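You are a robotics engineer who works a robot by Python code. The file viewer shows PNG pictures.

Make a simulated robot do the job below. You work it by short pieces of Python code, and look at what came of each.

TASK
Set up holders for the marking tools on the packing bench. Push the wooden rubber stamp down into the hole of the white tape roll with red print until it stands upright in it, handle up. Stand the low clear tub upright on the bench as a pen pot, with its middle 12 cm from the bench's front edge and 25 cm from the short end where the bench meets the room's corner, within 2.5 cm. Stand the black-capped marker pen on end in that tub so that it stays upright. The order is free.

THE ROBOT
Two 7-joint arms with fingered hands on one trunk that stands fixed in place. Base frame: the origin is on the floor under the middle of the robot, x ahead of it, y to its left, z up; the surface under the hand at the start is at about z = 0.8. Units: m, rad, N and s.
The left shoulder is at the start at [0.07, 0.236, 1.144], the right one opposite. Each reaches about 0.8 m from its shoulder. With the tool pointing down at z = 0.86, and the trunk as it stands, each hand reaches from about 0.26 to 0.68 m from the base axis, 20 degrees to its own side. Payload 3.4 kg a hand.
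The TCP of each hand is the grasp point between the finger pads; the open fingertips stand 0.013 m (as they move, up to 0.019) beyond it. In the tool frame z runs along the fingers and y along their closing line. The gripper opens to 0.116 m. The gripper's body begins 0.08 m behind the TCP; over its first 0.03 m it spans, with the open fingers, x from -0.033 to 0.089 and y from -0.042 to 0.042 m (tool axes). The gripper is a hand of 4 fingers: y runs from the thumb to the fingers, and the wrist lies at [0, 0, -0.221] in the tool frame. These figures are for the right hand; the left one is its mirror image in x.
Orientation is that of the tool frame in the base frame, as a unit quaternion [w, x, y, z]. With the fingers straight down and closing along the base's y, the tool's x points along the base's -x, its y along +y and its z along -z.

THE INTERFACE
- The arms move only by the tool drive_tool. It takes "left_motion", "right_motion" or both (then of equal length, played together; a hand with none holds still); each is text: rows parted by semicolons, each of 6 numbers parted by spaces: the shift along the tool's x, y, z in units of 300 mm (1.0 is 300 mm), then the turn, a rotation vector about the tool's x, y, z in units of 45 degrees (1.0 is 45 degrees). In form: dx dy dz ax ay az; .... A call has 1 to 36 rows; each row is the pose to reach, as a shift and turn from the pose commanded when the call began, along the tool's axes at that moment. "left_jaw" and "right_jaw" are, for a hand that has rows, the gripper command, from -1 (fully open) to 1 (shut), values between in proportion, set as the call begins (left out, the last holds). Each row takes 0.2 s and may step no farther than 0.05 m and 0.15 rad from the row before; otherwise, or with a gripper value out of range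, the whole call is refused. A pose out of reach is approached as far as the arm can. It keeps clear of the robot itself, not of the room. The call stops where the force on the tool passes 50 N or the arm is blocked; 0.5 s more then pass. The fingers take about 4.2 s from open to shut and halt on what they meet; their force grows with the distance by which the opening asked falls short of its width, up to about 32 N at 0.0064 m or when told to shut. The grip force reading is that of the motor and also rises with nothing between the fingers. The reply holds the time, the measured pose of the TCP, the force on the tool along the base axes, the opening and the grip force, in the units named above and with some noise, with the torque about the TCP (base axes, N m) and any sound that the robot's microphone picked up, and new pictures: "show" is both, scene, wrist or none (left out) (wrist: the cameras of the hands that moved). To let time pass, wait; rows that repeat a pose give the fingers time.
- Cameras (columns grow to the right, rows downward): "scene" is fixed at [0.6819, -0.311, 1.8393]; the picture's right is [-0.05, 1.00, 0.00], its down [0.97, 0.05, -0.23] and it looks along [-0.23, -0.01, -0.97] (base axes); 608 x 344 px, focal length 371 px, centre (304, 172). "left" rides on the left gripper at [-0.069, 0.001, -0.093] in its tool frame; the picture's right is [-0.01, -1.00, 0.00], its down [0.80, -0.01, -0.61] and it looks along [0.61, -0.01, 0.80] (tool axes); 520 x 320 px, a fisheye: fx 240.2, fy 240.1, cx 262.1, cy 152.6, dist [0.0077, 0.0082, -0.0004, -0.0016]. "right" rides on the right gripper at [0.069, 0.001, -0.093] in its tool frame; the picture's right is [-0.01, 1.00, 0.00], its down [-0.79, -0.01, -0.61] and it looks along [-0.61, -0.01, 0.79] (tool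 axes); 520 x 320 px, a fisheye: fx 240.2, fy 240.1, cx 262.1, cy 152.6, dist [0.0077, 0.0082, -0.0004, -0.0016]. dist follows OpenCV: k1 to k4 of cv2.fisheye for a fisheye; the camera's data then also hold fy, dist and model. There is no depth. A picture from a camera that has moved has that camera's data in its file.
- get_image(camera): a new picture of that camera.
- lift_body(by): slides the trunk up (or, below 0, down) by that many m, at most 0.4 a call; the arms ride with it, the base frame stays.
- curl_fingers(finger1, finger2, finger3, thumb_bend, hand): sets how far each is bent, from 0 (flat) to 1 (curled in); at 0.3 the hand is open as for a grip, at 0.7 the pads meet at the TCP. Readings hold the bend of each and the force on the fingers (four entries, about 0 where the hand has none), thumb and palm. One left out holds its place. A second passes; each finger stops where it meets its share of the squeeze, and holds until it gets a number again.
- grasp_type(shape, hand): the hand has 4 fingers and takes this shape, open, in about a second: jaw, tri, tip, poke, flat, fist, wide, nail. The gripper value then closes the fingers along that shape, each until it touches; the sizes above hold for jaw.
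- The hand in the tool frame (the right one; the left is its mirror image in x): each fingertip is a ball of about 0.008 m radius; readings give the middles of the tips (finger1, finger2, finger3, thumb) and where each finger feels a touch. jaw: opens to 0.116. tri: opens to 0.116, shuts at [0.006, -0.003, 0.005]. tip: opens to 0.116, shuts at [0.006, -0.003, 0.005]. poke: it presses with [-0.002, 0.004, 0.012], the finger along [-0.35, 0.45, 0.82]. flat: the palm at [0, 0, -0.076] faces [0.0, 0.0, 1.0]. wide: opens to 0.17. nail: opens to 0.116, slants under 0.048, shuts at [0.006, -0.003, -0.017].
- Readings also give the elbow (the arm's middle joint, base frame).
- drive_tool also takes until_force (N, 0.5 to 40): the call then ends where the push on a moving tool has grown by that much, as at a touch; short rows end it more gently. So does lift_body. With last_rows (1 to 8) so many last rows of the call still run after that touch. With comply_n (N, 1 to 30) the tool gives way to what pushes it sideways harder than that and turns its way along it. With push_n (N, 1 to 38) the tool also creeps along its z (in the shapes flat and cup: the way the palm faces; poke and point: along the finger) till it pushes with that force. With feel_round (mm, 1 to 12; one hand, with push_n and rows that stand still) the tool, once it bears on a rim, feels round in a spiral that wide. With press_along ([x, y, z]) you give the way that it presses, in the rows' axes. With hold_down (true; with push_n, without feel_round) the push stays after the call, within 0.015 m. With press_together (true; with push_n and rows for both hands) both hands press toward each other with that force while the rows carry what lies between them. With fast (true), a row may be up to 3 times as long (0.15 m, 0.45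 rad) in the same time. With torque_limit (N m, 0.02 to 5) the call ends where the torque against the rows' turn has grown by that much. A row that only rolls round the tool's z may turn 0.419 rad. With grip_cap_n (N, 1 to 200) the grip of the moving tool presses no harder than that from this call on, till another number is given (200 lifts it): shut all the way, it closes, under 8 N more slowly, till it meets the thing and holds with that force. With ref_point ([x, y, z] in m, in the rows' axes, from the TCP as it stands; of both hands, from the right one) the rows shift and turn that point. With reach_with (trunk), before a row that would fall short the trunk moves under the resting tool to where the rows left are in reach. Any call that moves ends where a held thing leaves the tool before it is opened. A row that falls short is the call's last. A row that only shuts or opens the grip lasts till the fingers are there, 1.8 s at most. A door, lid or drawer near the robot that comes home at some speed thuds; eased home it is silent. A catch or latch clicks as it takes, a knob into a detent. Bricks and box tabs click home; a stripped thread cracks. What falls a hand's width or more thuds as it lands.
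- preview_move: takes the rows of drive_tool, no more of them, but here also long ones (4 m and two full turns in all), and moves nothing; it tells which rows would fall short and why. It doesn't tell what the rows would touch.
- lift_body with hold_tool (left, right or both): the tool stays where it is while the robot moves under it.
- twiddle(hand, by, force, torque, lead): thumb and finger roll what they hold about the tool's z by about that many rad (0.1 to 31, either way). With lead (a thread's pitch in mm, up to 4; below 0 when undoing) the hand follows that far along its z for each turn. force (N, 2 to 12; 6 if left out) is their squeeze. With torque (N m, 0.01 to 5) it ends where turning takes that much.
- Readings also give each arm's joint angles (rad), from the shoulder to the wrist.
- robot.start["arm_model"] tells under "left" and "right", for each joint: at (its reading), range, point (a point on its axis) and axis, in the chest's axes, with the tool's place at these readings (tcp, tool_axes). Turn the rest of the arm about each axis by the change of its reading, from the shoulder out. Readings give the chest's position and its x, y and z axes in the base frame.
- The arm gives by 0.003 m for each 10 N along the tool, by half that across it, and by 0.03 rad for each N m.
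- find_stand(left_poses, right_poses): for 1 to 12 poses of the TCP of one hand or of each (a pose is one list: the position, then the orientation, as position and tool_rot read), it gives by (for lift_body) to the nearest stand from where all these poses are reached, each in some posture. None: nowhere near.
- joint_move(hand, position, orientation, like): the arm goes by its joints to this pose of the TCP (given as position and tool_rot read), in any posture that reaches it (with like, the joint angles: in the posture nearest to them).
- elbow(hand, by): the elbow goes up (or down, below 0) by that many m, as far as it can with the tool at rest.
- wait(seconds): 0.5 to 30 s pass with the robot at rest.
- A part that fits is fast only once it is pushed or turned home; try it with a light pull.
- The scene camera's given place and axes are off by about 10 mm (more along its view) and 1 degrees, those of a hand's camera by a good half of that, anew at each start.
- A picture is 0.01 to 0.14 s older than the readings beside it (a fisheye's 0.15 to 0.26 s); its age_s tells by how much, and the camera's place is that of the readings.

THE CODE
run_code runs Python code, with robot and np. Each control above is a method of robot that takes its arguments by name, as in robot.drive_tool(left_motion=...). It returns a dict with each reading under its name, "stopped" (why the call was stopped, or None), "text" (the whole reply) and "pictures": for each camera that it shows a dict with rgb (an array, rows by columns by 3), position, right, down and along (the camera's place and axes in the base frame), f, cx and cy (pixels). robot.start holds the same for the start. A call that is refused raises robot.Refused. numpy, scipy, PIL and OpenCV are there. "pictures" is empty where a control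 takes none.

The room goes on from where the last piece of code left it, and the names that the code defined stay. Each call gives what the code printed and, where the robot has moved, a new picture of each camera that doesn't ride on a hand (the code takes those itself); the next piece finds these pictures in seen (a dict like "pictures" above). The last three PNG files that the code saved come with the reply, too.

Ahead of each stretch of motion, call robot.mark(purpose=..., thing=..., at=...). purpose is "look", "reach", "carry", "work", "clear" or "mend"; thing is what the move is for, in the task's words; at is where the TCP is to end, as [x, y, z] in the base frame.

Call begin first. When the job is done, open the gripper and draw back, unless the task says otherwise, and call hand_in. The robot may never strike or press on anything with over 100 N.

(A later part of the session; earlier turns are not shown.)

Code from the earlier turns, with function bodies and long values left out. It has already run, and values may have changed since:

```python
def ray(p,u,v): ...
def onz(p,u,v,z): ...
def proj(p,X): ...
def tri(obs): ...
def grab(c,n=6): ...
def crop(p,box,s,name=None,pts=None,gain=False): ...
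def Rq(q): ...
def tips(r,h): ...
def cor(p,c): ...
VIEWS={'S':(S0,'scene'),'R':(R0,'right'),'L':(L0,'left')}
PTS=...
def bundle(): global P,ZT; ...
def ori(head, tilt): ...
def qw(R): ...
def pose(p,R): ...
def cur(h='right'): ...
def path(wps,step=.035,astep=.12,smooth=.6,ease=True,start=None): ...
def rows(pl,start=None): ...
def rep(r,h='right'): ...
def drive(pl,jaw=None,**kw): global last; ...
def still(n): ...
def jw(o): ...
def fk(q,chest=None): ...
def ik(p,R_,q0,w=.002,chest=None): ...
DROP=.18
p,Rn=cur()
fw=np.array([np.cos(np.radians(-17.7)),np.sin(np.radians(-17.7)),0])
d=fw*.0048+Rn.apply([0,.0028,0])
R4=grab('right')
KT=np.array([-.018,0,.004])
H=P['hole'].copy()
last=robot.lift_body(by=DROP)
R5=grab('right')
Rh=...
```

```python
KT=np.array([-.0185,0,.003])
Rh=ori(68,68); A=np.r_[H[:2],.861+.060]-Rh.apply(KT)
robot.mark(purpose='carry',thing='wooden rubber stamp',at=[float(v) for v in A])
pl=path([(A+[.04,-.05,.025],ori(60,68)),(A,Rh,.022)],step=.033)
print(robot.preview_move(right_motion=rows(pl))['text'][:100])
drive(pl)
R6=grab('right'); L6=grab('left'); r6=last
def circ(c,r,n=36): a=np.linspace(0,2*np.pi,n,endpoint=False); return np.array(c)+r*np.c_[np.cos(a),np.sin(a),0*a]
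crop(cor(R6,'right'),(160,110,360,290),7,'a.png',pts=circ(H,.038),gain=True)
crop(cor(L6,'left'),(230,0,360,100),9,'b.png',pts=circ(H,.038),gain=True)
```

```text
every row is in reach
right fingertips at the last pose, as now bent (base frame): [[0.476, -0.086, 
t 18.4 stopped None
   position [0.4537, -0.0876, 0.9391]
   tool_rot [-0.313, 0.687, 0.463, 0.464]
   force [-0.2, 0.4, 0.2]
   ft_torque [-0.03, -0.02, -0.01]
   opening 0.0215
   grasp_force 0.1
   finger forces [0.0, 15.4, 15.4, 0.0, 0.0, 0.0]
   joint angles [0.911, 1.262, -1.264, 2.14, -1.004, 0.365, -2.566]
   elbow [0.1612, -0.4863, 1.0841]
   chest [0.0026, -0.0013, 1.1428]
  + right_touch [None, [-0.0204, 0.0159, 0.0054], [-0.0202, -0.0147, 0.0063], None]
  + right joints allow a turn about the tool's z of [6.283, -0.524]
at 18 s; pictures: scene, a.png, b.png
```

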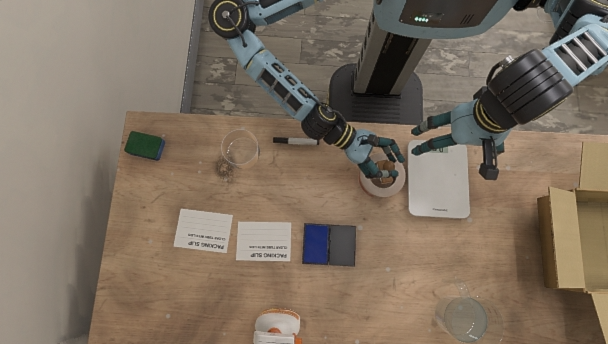

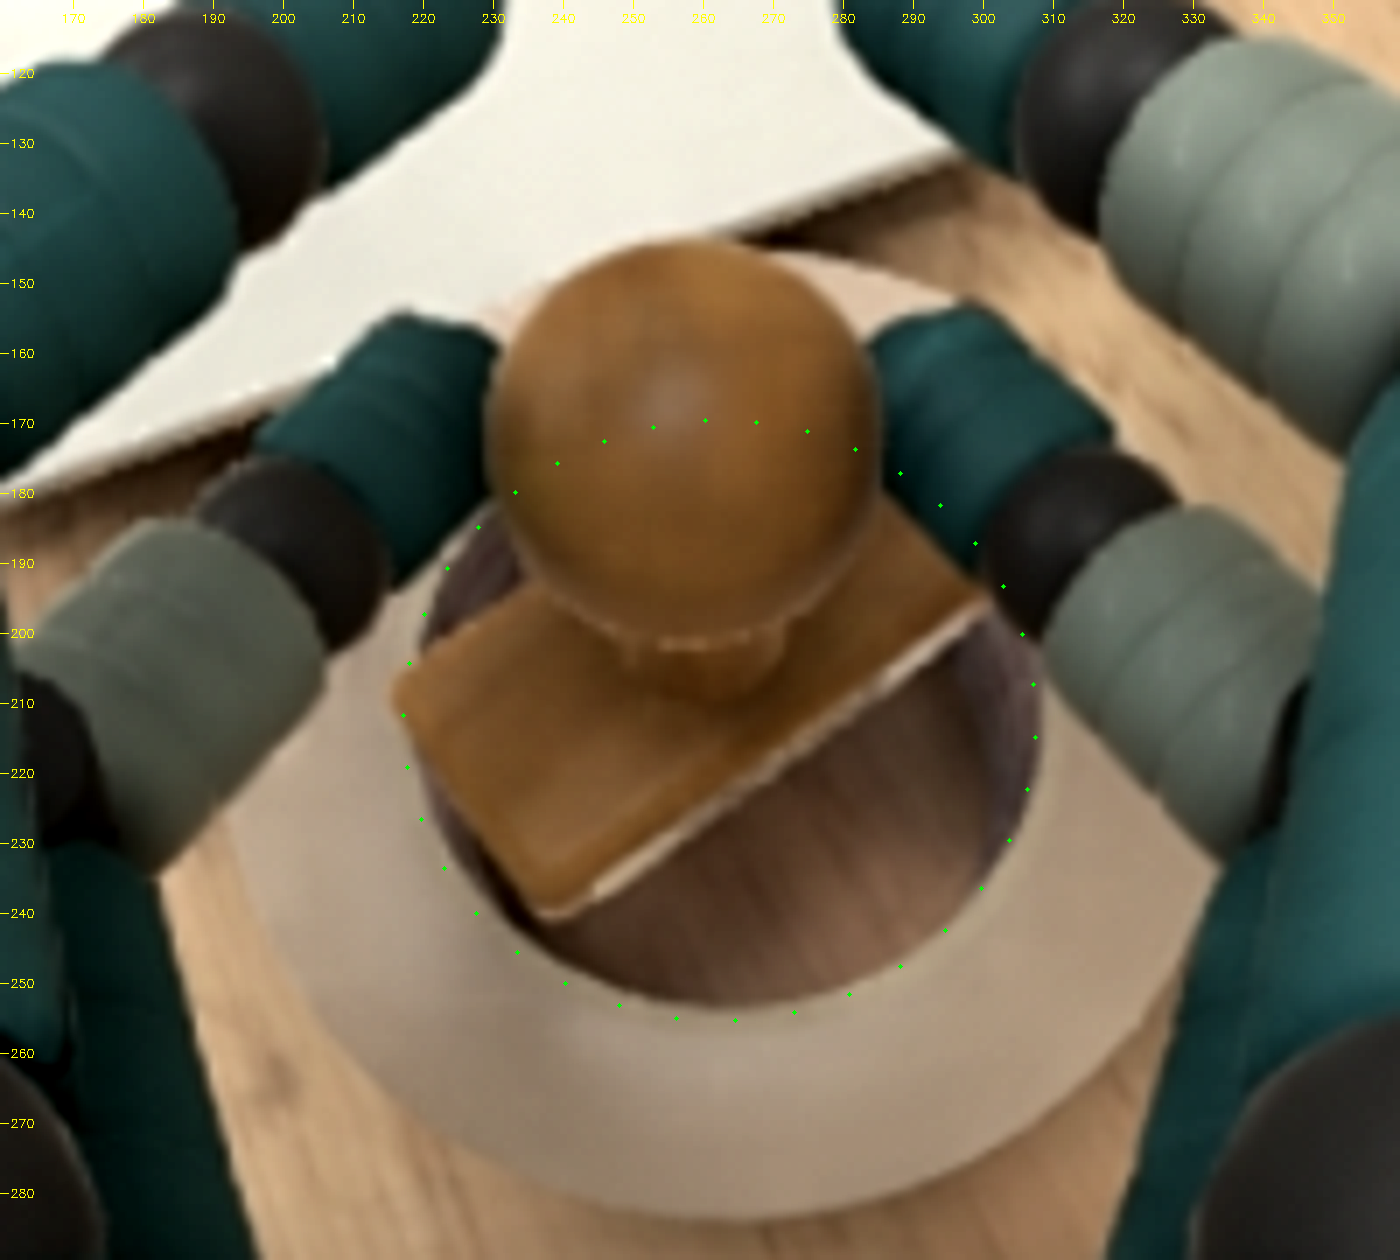

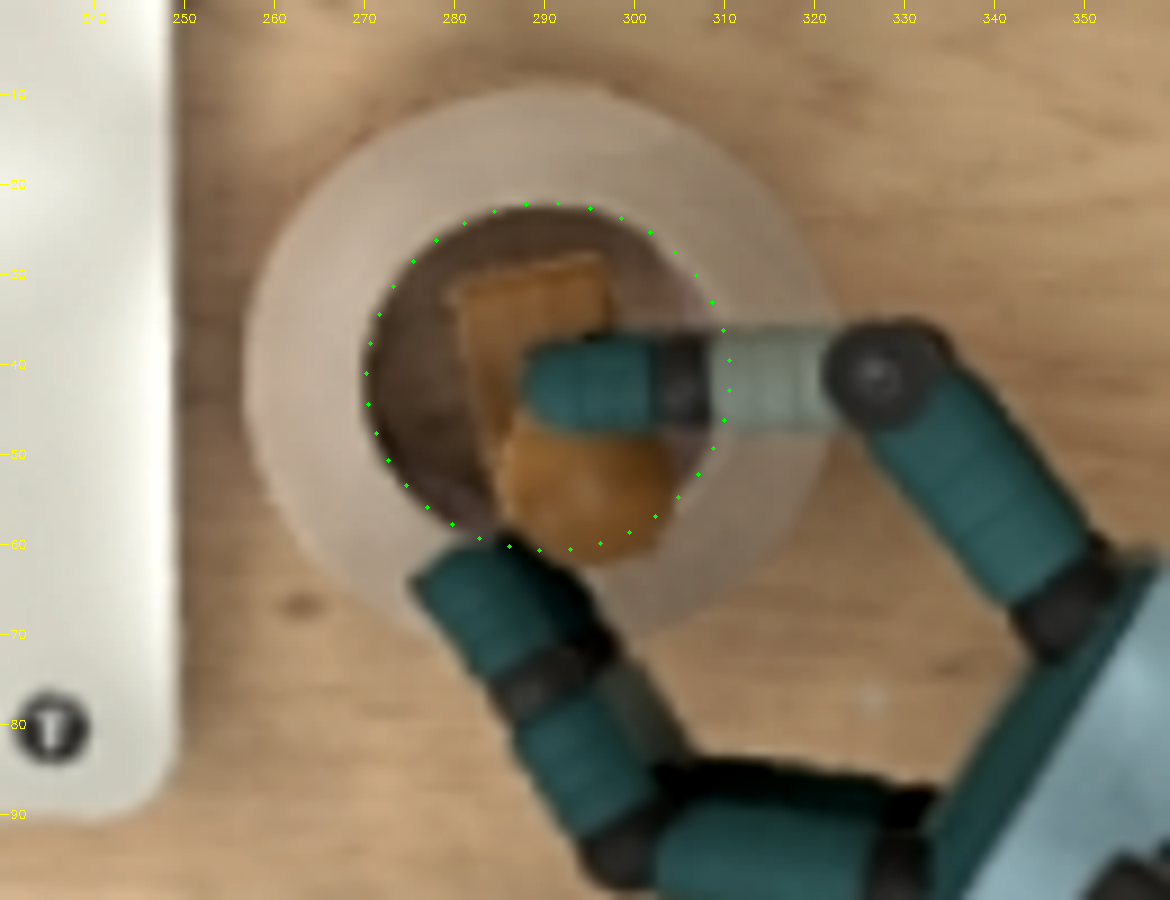

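```python
Rc=cor(R6,'right')
def fitc(p,uvs,z):
    X=np.array([onz(p,*uv,z) for uv in uvs])[:,:2]
    s=np.linalg.lstsq(np.c_[2*X,np.ones(len(X))],(X**2).sum(1),rcond=None)[0]
    return s[:2],np.sqrt(s[2]+s[:2]@s[:2])
hc,hr=fitc(Rc,[(228,186),(220,200),(221,226),(240,247.7),(264,253.8),(288,247),(304,230),(308.3,213)],.847); print(hc,hr)
print(fitc(Rc,[(193,228),(216,267),(265,283.8),(310,269),(333,236),(280,146.5)],.847))
for z in[.874,.877,.88]:
    C=np.array([onz(Rc,*uv,z) for uv in[(214.3,208),(237,239),(301.5,194)]]); print(z,(C[0]+C[2])/2,np.linalg.norm(C[0]-C[2]))
print('knob',onz(Rc,257,171.8,.921),tri([(Rc,257,171.8),(cor(L6,'left'),294.8,53)]))
```

```text
[ 0.455  -0.0926] 0.03757113999909275
(array([ 0.4558, -0.0922]), np.float64(0.06212900590712592))
0.874 [ 0.4507 -0.0934  0.874 ] 0.06463430896388787
0.877 [ 0.4504 -0.0944  0.877 ] 0.0634632196612755
0.88 [ 0.4501 -0.0954  0.88  ] 0.0622921303586631
knob [ 0.4516 -0.0926  0.921 ] (array([ 0.4511, -0.0926,  0.9218]), [0.0005, 0.0005])
at 18 s; pictures: none, as the robot has not moved
```

```python
p,Rn=cur(); d=np.array([.004,.001,0])
robot.mark(purpose='work',thing='wooden rubber stamp',at=[float(v) for v in p+d-[0,0,.06]])
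zs=[.002,.005,.01,.015,.02,.025,.03,.035,.04,.045,.05,.053,.056,.058,.06,.0615,.063,.0645,.066]
drive([(p+d*min(1,(i+1)/2)-[0,0,z],Rn) for i,z in enumerate(zs)],until_force=4)
R7=grab('right'); L7=grab('left'); r7=last
crop(cor(R7,'right'),(140,70,380,290),5,'a.png',gain=True)
crop(cor(L7,'left'),(230,0,360,100),9,'b.png',pts=circ(H,.038),gain=True)
```

```text
t 22.8 stopped stopped in row 19 (right hand): the force on the tool changed by as much as was asked; the commanded pose now lies on the row's line, as far along as the tool got
   position [0.4584, -0.089, 0.8805]
   tool_rot [-0.313, 0.687, 0.463, 0.464]
   force [-0.3, 0.3, 1.2]
   ft_torque [0.02, -0.03, 0.02]
   opening 0.0215
   grasp_force 0.1
   finger forces [0.0, 20.1, 19.9, 0.0, 0.0, 0.1]
   joint angles [0.721, 1.168, -1.208, 2.011, -0.913, 0.349, -2.813]
   elbow [0.1654, -0.4761, 1.0513]
   chest [0.0025, -0.0012, 1.1427]
  + right_touch [None, [-0.0201, 0.0144, 0.0051], [-0.0201, -0.0154, 0.0051], None]
  + right joints allow a turn about the tool's z of [6.283, -0.349]
  + stopped in row 19 (right hand) the force on the tool changed by as much as was asked; the commanded pose now lies on the row's line, as far along as the tool got
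at 23 s; pictures: scene, a.png, b.png
```

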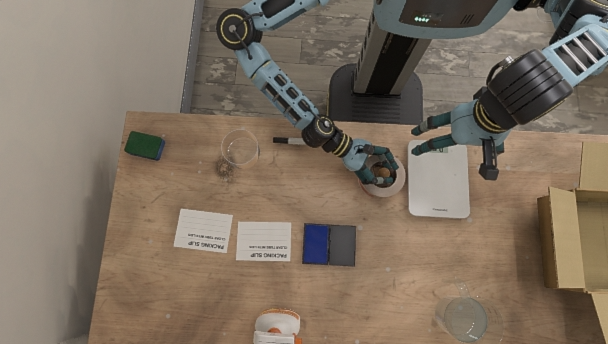

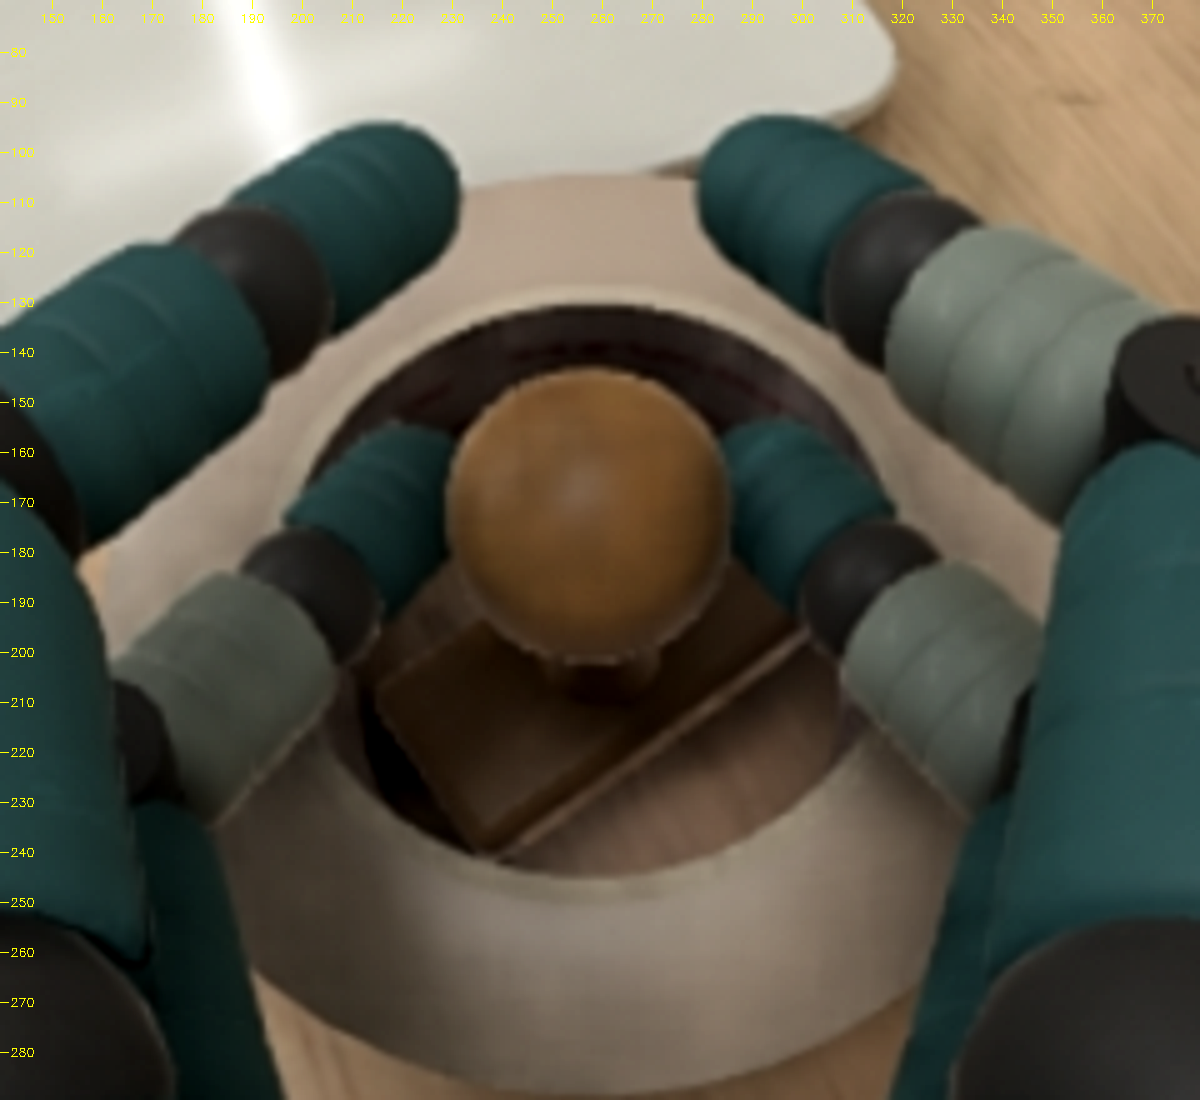

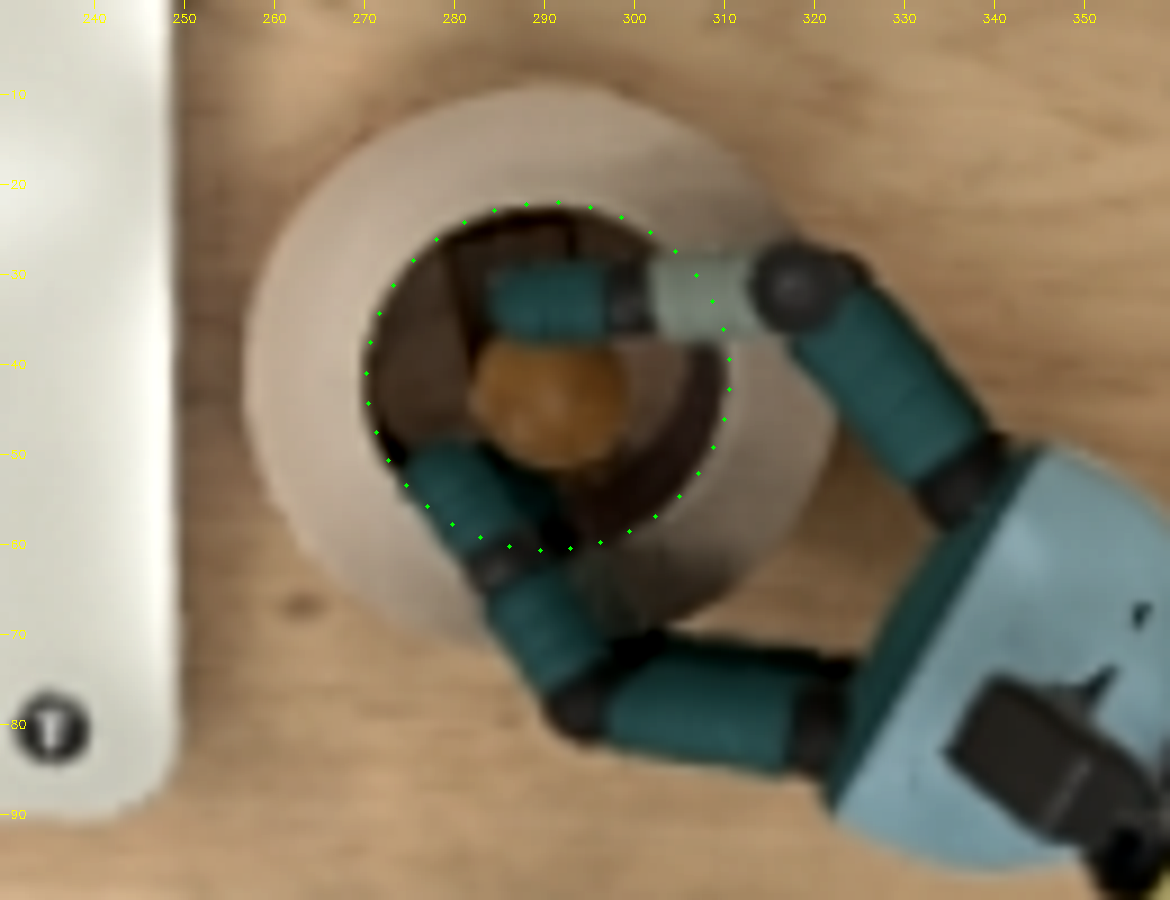

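```python
p,Rn=cur(); TUB=np.array([.4018,-.4892]); Rt=ori(-90,0)
B=p+[0,0,.04]-Rn.apply([0,0,.03])
rel=[(p,Rn)]*3+[(p+(B-p)*s,Rn) for s in(.12,.35,.65,1)]
go=path([(np.array([.42,-.31,.94]),ori(-10,30)),(np.r_[TUB+[0,.015],.925],ori(-80,2)),(np.r_[TUB,.895],Rt,.02)],start=(B,Rn),astep=.135)
t=robot.preview_move(right_motion=rows(rel+go))['text']; print(len(rel+go),t)
if t.startswith('every'):
    robot.mark(purpose='clear',thing='wooden rubber stamp',at=[float(v) for v in B])
    drive(rel,jaw=-1)
    robot.mark(purpose='reach',thing='low clear tub',at=[float(TUB[0]),float(TUB[1]),.848])
    drive(path([(np.array([.42,-.31,.94]),ori(-10,30)),(np.r_[TUB+[0,.015],.925],ori(-80,2)),(np.r_[TUB,.895],Rt,.02)],astep=.135))
    R8=grab('right'); L8=grab('left'); r8=last
    crop(cor(R8,'right'),(0,0,520,320),3,'a.png',pts=circ(np.r_[TUB,.863],.051),gain=True)
    crop(cor(L8,'left'),(230,0,520,140),6,'b.png',pts=circ(np.r_[TUB,.863],.051),gain=True)
```

```text
32 right hand would fall short: row 16 (row 16: joint 4 at its end (1 is at the shoulder); short by 0.008 m and 0.07 rad; another posture of the arm reaches the last pose; with reach_with the robot looks for a place from which the rows are in reach)
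right fingertips at the last pose, as now bent (base frame): [[0.383, -0.508, 0.889], [0.382, -0.47, 0.889], [0.422, -0.47, 0.889], [0.421, -0.508, 0.889]]
at 23 s; pictures: scene
```

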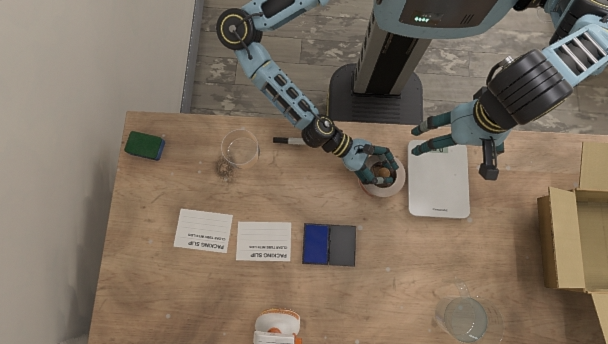

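```python
W=[(np.array([.445,-.31,.94]),ori(-8,22)),(np.r_[TUB+[0,.015],.925],ori(-80,2)),(np.r_[TUB,.895],Rt,.02)]
go=path(W,start=(B,Rn),astep=.135)
t=robot.preview_move(right_motion=rows(rel+go))['text']; print(len(rel+go),t)
if t.startswith('every'):
    robot.mark(purpose='clear',thing='wooden rubber stamp',at=[float(v) for v in B])
    drive(rel,jaw=-1)
    robot.mark(purpose='reach',thing='low clear tub',at=[float(TUB[0]),float(TUB[1]),.848])
    drive(path(W,astep=.135))
    R8=grab('right'); L8=grab('left'); r8=last
    crop(cor(R8,'right'),(0,0,520,320),3,'a.png',pts=circ(np.r_[TUB,.863],.051),gain=True)
    crop(cor(L8,'left'),(230,0,520,140),6,'b.png',pts=circ(np.r_[TUB,.863],.051),gain=True)
```

```text
32 every row is in reach
right fingertips at the last pose, as now bent (base frame): [[0.383, -0.508, 0.889], [0.382, -0.47, 0.889], [0.422, -0.47, 0.889], [0.421, -0.508, 0.889]]
t 25.6 stopped None
   position [0.4475, -0.1134, 0.9297]
   tool_rot [-0.313, 0.687, 0.464, 0.463]
   force [-0.1, -1.4, 1.1]
   ft_torque [0.0, 0.0, -0.02]
   opening 0.1155
   grasp_force 0.0
   finger forces [0.0, 0.1, 0.0, 0.0, 0.1, 0.0]
   joint angles [0.756, 1.323, -1.131, 2.126, -0.852, 0.419, -2.756]
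   elbow [0.1408, -0.4936, 1.0837]
   chest [0.0025, -0.0013, 1.1428]
  + right joints allow a turn about the tool's z of [6.283, -0.349]
t 31.2 stopped None
   position [0.4006, -0.4896, 0.896]
   tool_rot [-0.002, -0.707, 0.707, 0.002]
   force [0.0, 0.1, 0.2]
   ft_torque [-0.02, 0.0, 0.02]
   opening 0.1155
   grasp_force 0.0
   finger forces [0.0, 0.0, 0.0, 0.0, 0.0, 0.0]
   joint angles [0.997, 1.581, -1.073, 1.747, -1.58, 1.497, 0.168]
   elbow [0.0962, -0.5109, 1.1421]
   chest [0.0023, -0.0021, 1.1443]
  + right joints allow a turn about the tool's z of [2.793, -3.142]
at 31 s; pictures: scene, a.png, b.png
```

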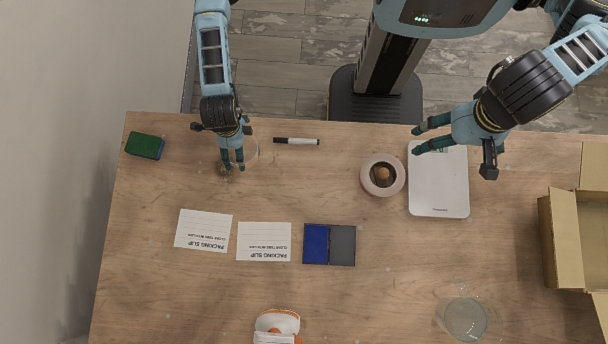

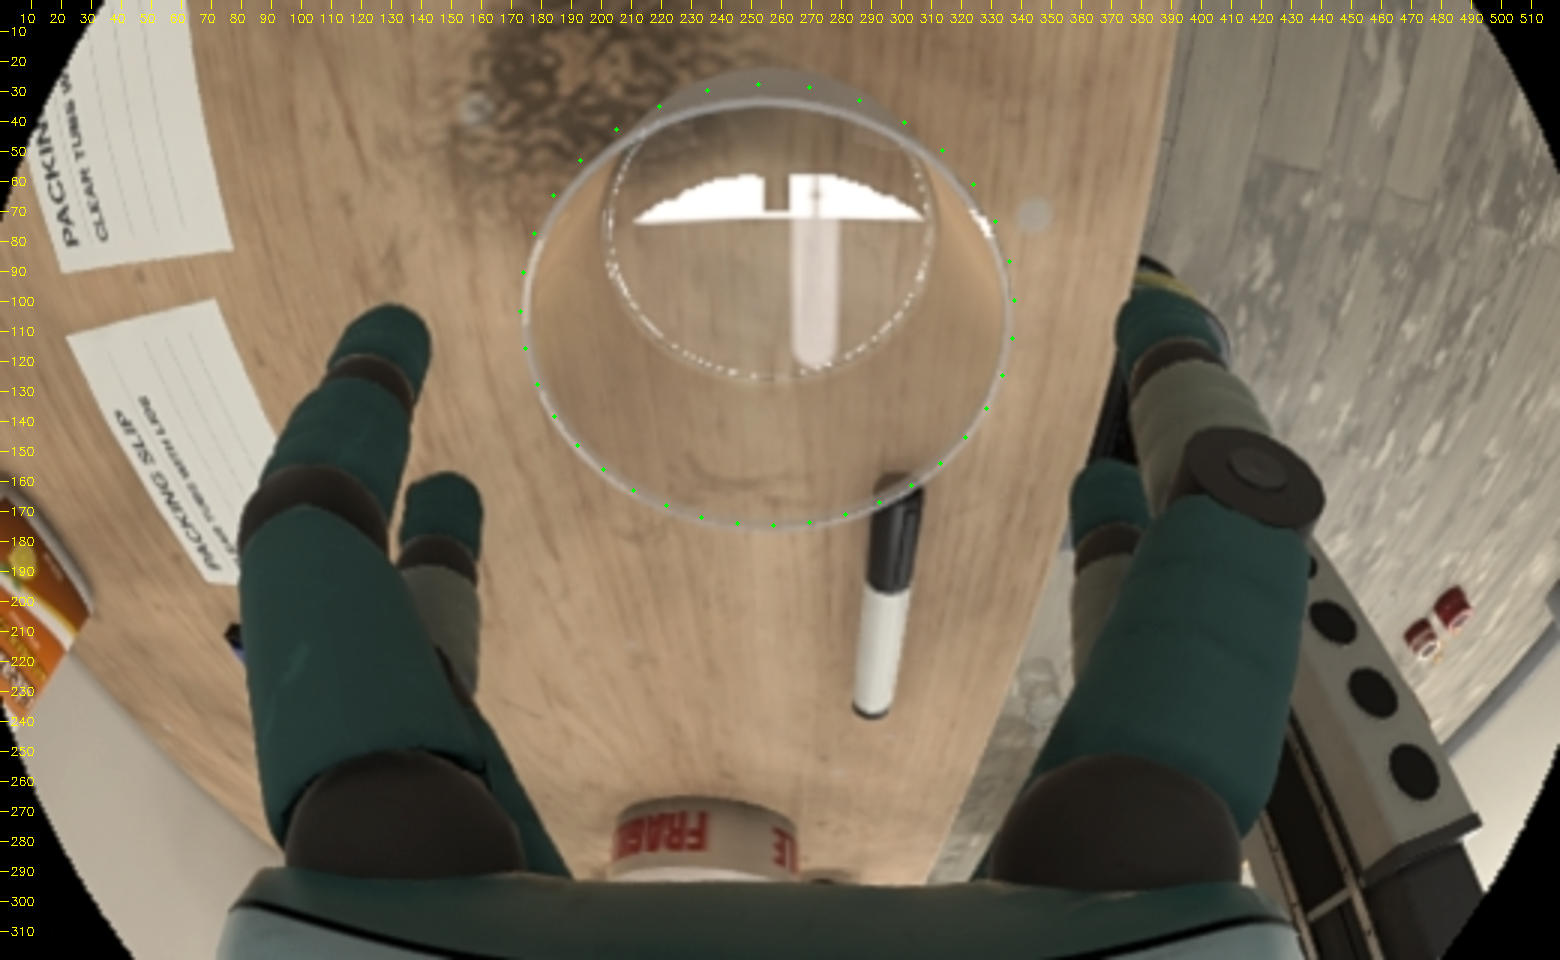

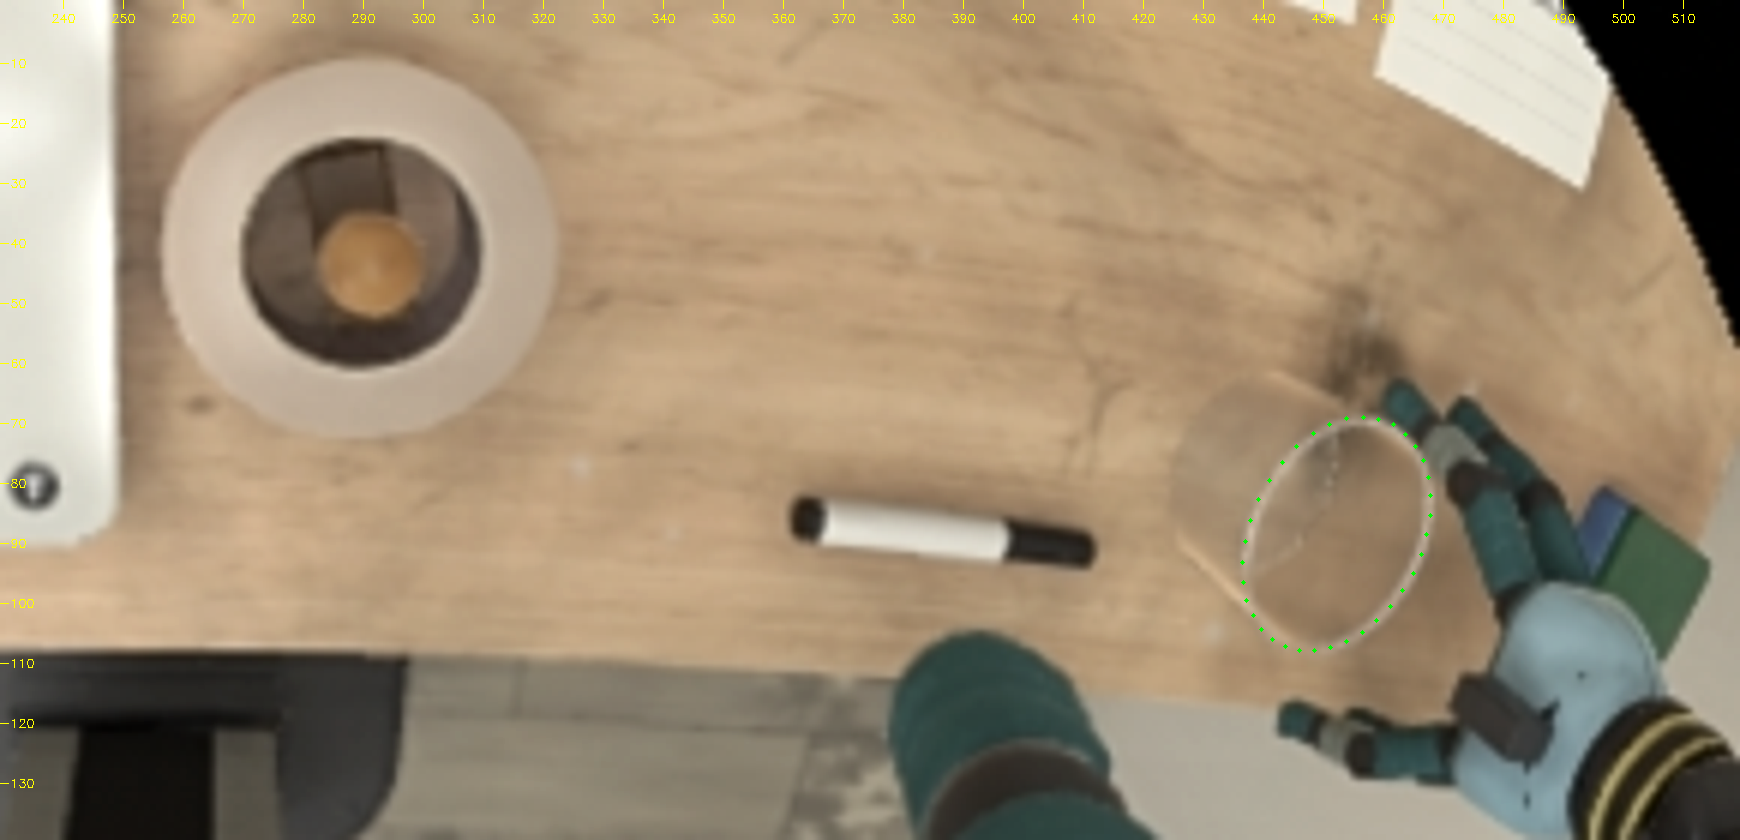

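```python
crop(R8,(165,10,365,185),7,'a.png',gain=True)
crop(R8,(260,145,330,250),11,'b.png',gain=True)
VIEWS['R8']=(R8,'right')
PTS['sp2'][1]['R8']=(344.3,71.3); PTS['sp3'][1]['R8']=(158,35.7); PTS['p2'][1]['R8']=(77.3,82.7); PTS['p3'][1]['R8']=(20,90.3); PTS['p5'][1]['R8']=(71.3,98.7); PTS['p8'][1]['R8']=(21.5,111.7)
bundle()
Rc=cor(R8,'right')
for z in[.858,.861,.864]: print(z,fitc(Rc,[(174.7,104),(255,33),(336,104),(256,175.3)],z))
print('edge',[onz(Rc,*uv,ZT) for uv in[(392.5,0),(379,85),(352,185),(310,288)]])
```

```text
rms 0.6028617009409865 ZT 0.7992312594421154 0.0009021182866447431
{'scene': array([ 0.0118,  0.0019, -0.0028, -0.0069,  0.002 , -0.0068]), 'left': array([ 0.003 , -0.0019,  0.0017, -0.0062, -0.005 , -0.0056]), 'right': array([ 0.0034,  0.0014, -0.0036, -0.0038, -0.0008,  0.0063])}
corner [ 0.2903 -0.8503  0.7992] [0.0009 0.0012 0.001 ]
sp1 [ 0.3612 -0.7296  0.7993] [0.0008 0.001  0.001 ]
sp2 [ 0.3262 -0.4967  0.7994] [0.0005 0.0006 0.0009]
sp3 [ 0.4815 -0.5322  0.7992] [0.0005 0.0005 0.0009]
sp4 [ 0.3861 -0.043   0.7992] [0.0007 0.0009 0.0009]
sp5 [ 0.4665 -0.307   0.7993] [0.0006 0.0007 0.0009]
p1 [ 0.5716 -0.6511  0.7998] [0.0008 0.0009 0.001 ]
p2 [ 0.5821 -0.5022  0.7997] [0.0006 0.0005 0.0009]
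p3 [ 0.6871 -0.51    0.7997] [0.0006 0.0005 0.0009]
p4 [ 0.678  -0.6576  0.7998] [0.001 0.001 0.001]
p5 [ 0.5991 -0.4861  0.7996] [0.0006 0.0005 0.0009]
p6 [ 0.5931 -0.3376  0.7997] [0.0009 0.0008 0.0009]
p7 [ 0.6987 -0.3332  0.7997] [0.0011 0.0009 0.0009]
p8 [ 0.7047 -0.4816  0.7996] [0.0006 0.0005 0.0009]
capend [ 0.3596 -0.4049  0.8109] [0.0013 0.0012 0.0061]
capw [ 0.3596 -0.3605  0.8146] [0.0012 0.0012 0.0032]
plugw [ 0.359  -0.2778  0.8143] [0.0012 0.0012 0.0029]
rim [ 0.4013 -0.489   0.8624] [0.001  0.0013 0.0028]
hole [ 0.4535 -0.0926  0.8448] [0.001  0.001  0.0021]
knob [ 0.7906 -0.4654  0.861 ] [0.0016 0.0008 0.0024]
sp6 [ 0.8585 -0.6482  0.7992] [0.001  0.0009 0.0009]
sp7 [ 0.8943 -0.4943  0.7992] [0.001  0.0007 0.0009]
0.858 (array([ 0.4018, -0.485 ]), np.float64(0.05196299442947103))
0.861 (array([ 0.4017, -0.4866]), np.float64(0.05079791258293561))
0.864 (array([ 0.4016, -0.4882]), np.float64(0.049632830736402726))
edge [array([ 0.2902, -0.5635,  0.7992]), array([ 0.29  , -0.4854,  0.7992]), array([ 0.2902, -0.3579,  0.7992]), array([ 0.2942, -0.0168,  0.7992])]
at 31 s; pictures: a.png, b.png
```

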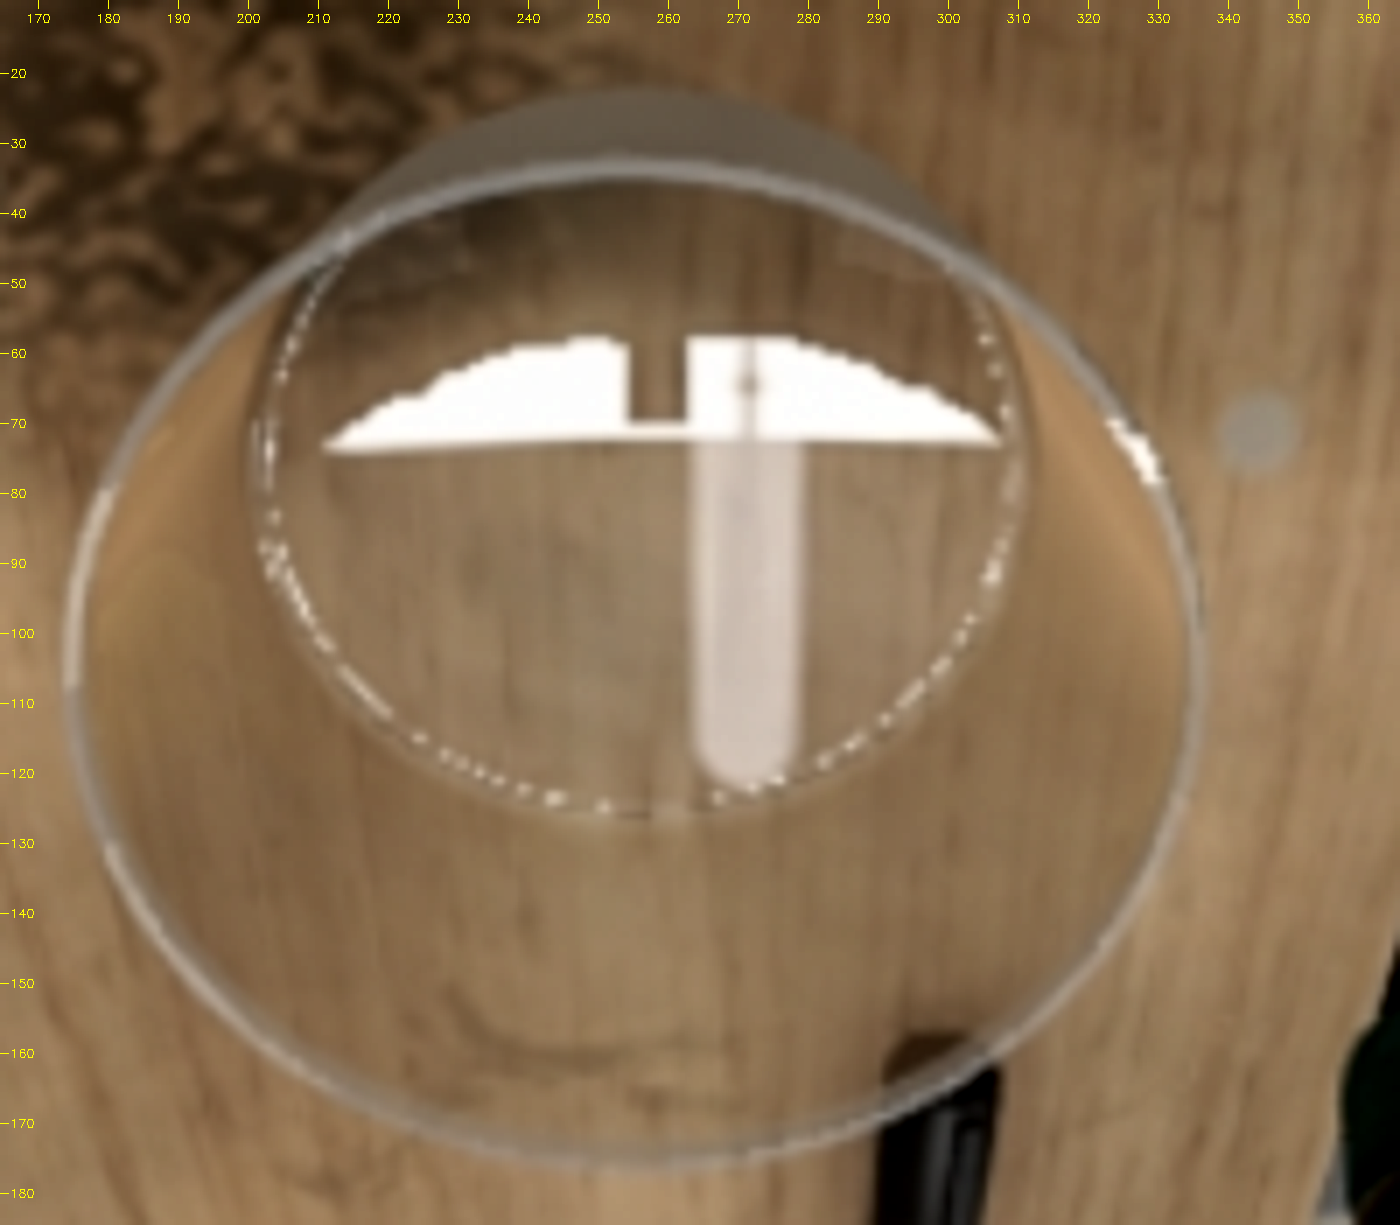

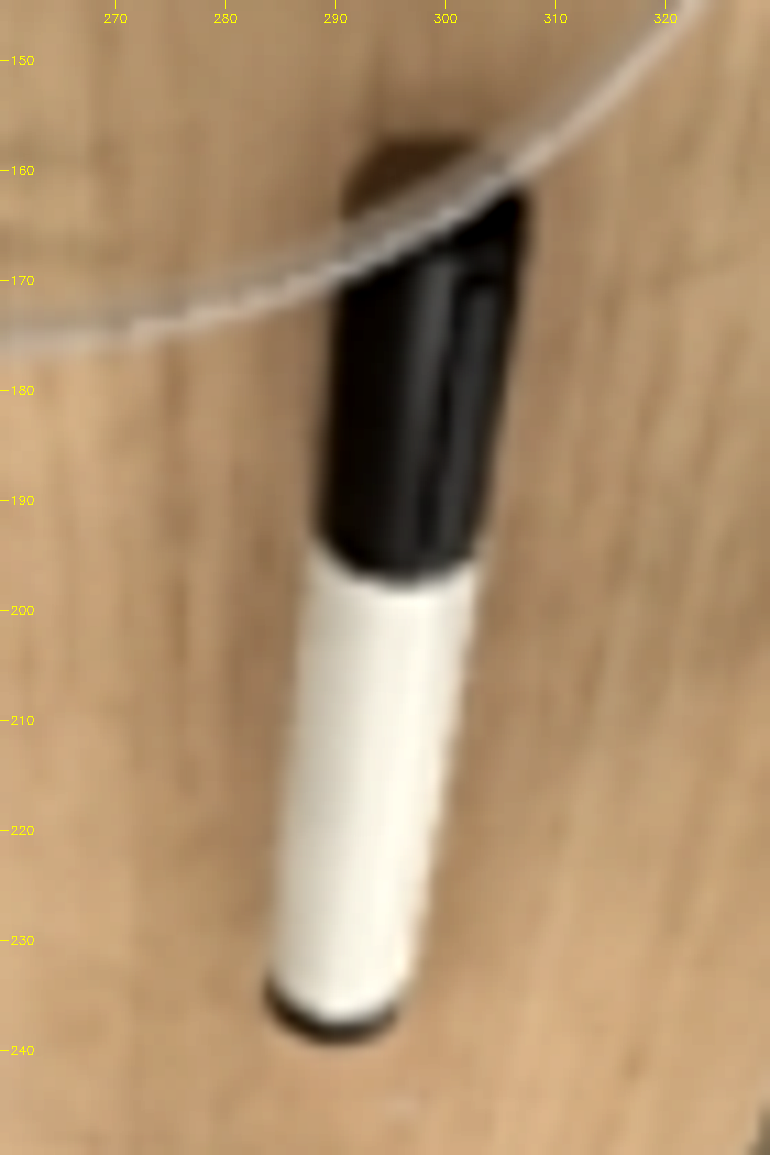

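```python
TUB=np.array([.4016,-.488])
drive(path([(np.r_[TUB,.845],Rt)],step=.014))
drive(still(4),jaw=jw(.084),grip_cap_n=6)
print(last['right_fingertips'])
R9=grab('right'); r9=last
crop(cor(R9,'right'),(0,0,520,320),3,'a.png',pts=circ(np.r_[TUB,.863],.05),gain=True)
```

```text
t 32.9 stopped None
   position [0.4024, -0.4877, 0.8435]
   tool_rot [0.002, -0.706, 0.708, 0.0]
   force [0.7, 0.0, -0.8]
   ft_torque [-0.03, -0.01, -0.01]
   opening 0.1155
   grasp_force 0.0
   finger forces [0.0, 0.0, 0.0, 0.0, 0.1, 0.0]
   joint angles [0.913, 1.546, -1.136, 1.716, -1.618, 1.347, 0.173]
   elbow [0.1021, -0.5114, 1.1359]
   chest [0.0024, -0.0021, 1.1443]
  + right joints allow a turn about the tool's z of [2.793, -3.142]
t 34.2 stopped None
   position [0.4023, -0.4877, 0.8435]
   tool_rot [0.002, -0.706, 0.708, 0.0]
   force [-0.5, -0.1, -0.4]
   ft_torque [-0.01, 0.01, 0.0]
   opening 0.0922
   grasp_force 5.9
   finger forces [6.1, 4.5, 5.6, 0.1, 4.9, 0.1]
   joint angles [0.913, 1.548, -1.136, 1.716, -1.618, 1.347, 0.173]
   elbow [0.1021, -0.5114, 1.1359]
   chest [0.0024, -0.0021, 1.1443]
  + left_mean force [0.02, -0.15, 0.03]
  + right_mean force [-0.09, -0.19, 0.13]
  + right_touch [[0.0172, 0.0467, -0.0174], [-0.0166, 0.0459, -0.0161], [-0.0174, -0.0462, -0.0173], [0.0158, -0.0456, -0.0165]]
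  + right joints allow a turn about the tool's z of [2.793, -3.142]
[[0.0184, 0.0532, 0.005], [-0.0187, 0.052, 0.006], [-0.0192, -0.0526, 0.0051], [0.019, -0.0518, 0.0052]]
at 34 s; pictures: scene, a.png
```

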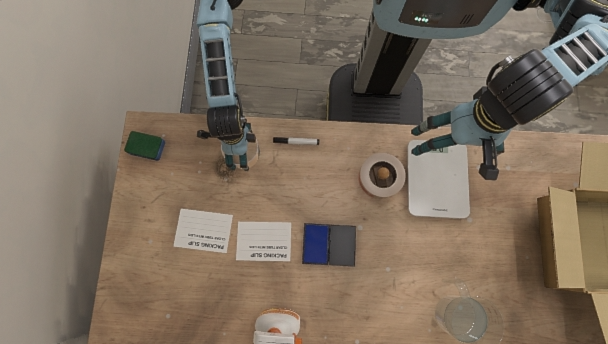

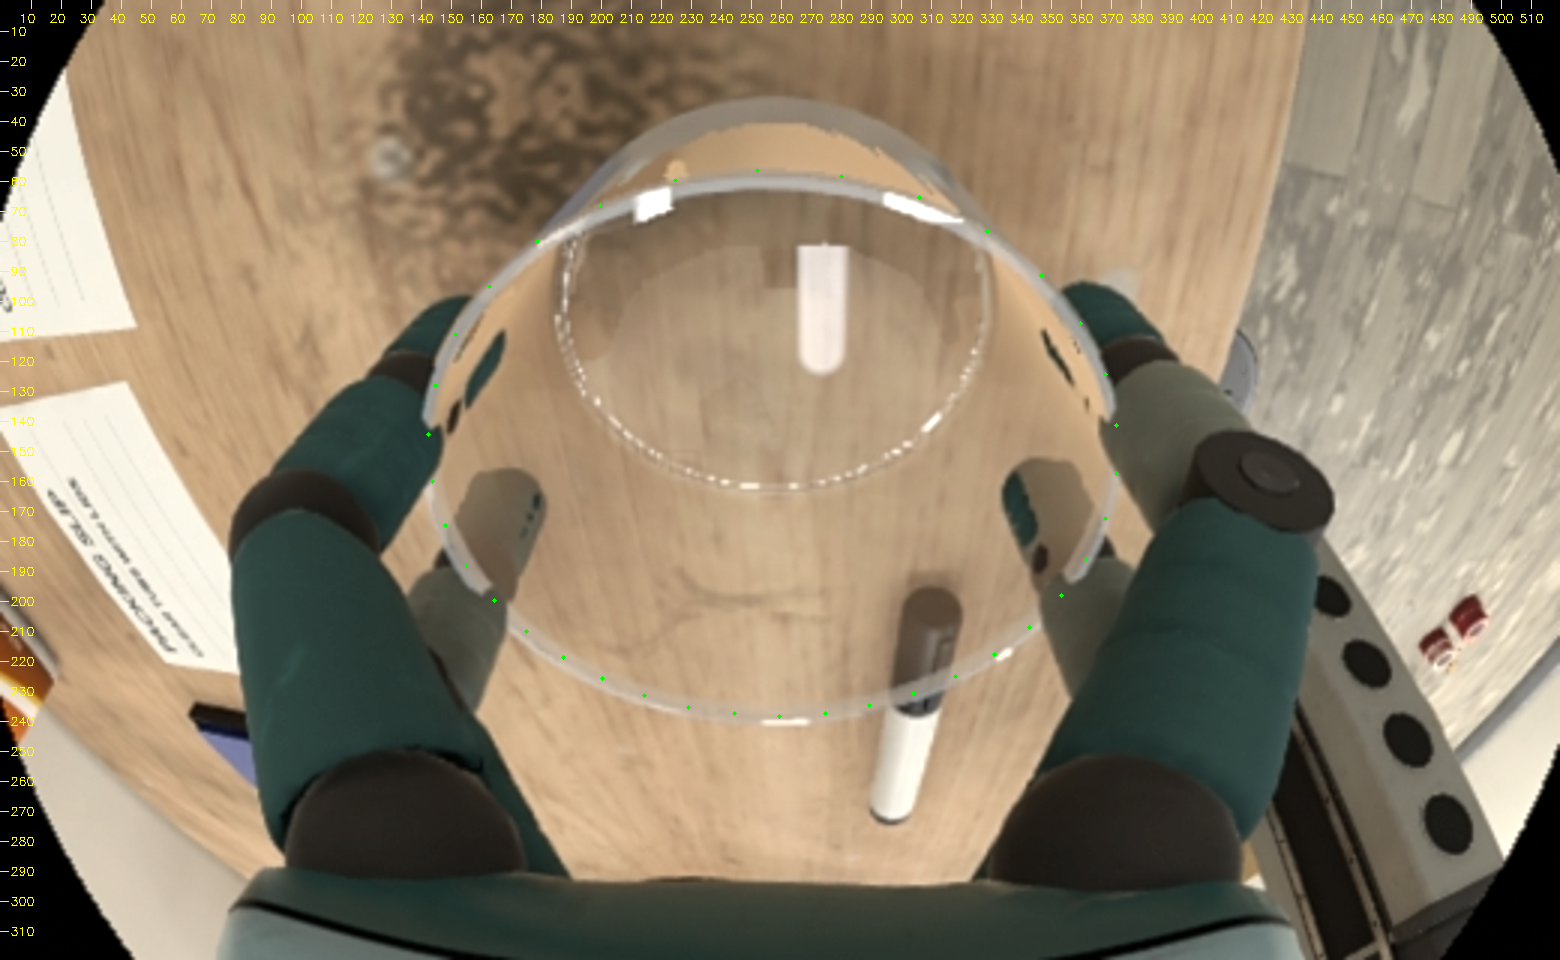

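```python
p,Rn=cur(); GOAL=np.array([.290+.12,-.8503+.25]); d=np.r_[GOAL-p[:2],0]
robot.mark(purpose='carry',thing='low clear tub',at=[float(v) for v in p+d])
r=drive(path([(p+[0,0,.024],Rn,.01),(p+d+[0,0,.024],Rn,.022),(p+d+[0,0,.007],Rn,.01)],smooth=.7))
if r['stopped'] is None:
    p1,Rn=cur()
    drive([(p1-[0,0,z],Rn) for z in np.arange(.0015,.0136,.0015)],until_force=2.5)
R10=grab('right'); r10=last
crop(cor(R10,'right'),(0,0,520,320),3,'a.png',pts=circ(np.r_[GOAL,.863],.05),gain=True)
```

```text
t 37.0 stopped None
   position [0.4113, -0.6001, 0.8508]
   tool_rot [0.002, -0.706, 0.708, 0.0]
   force [-0.5, 0.4, -0.6]
   ft_torque [0.0, -0.03, 0.0]
   opening 0.0921
   grasp_force 6.2
   finger forces [6.0, 4.4, 5.5, 0.0, 4.8, 0.0]
   joint angles [0.927, 1.463, -1.072, 1.255, -1.587, 1.412, -0.222]
   elbow [0.1222, -0.507, 1.1205]
   chest [0.0025, -0.0025, 1.1443]
  + right_touch [[0.0164, 0.0464, -0.0168], [-0.0165, 0.0462, -0.0175], [-0.0167, -0.0464, -0.0169], [0.0159, -0.0462, -0.0162]]
  + right joints allow a turn about the tool's z of [3.142, -2.793]
t 39.3 stopped None
   position [0.4105, -0.5992, 0.8386]
   tool_rot [0.002, -0.706, 0.708, -0.001]
   force [0.6, 0.1, -0.8]
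   ft_torque [0.01, -0.01, -0.03]
   opening 0.0913
   grasp_force 6.2
   finger forces [4.9, 5.0, 5.0, 0.0, 5.0, 0.0]
   joint angles [0.904, 1.457, -1.084, 1.251, -1.581, 1.377, -0.22]
   elbow [0.1245, -0.5035, 1.1205]
   chest [0.0024, -0.0024, 1.1443]
  + right_touch [[0.0167, 0.0465, -0.019], [-0.0168, 0.0465, -0.0194], [-0.0171, -0.0455, -0.0183], [0.0166, -0.046, -0.0183]]
  + right joints allow a turn about the tool's z of [3.142, -2.793]
at 39 s; pictures: scene, a.png
```

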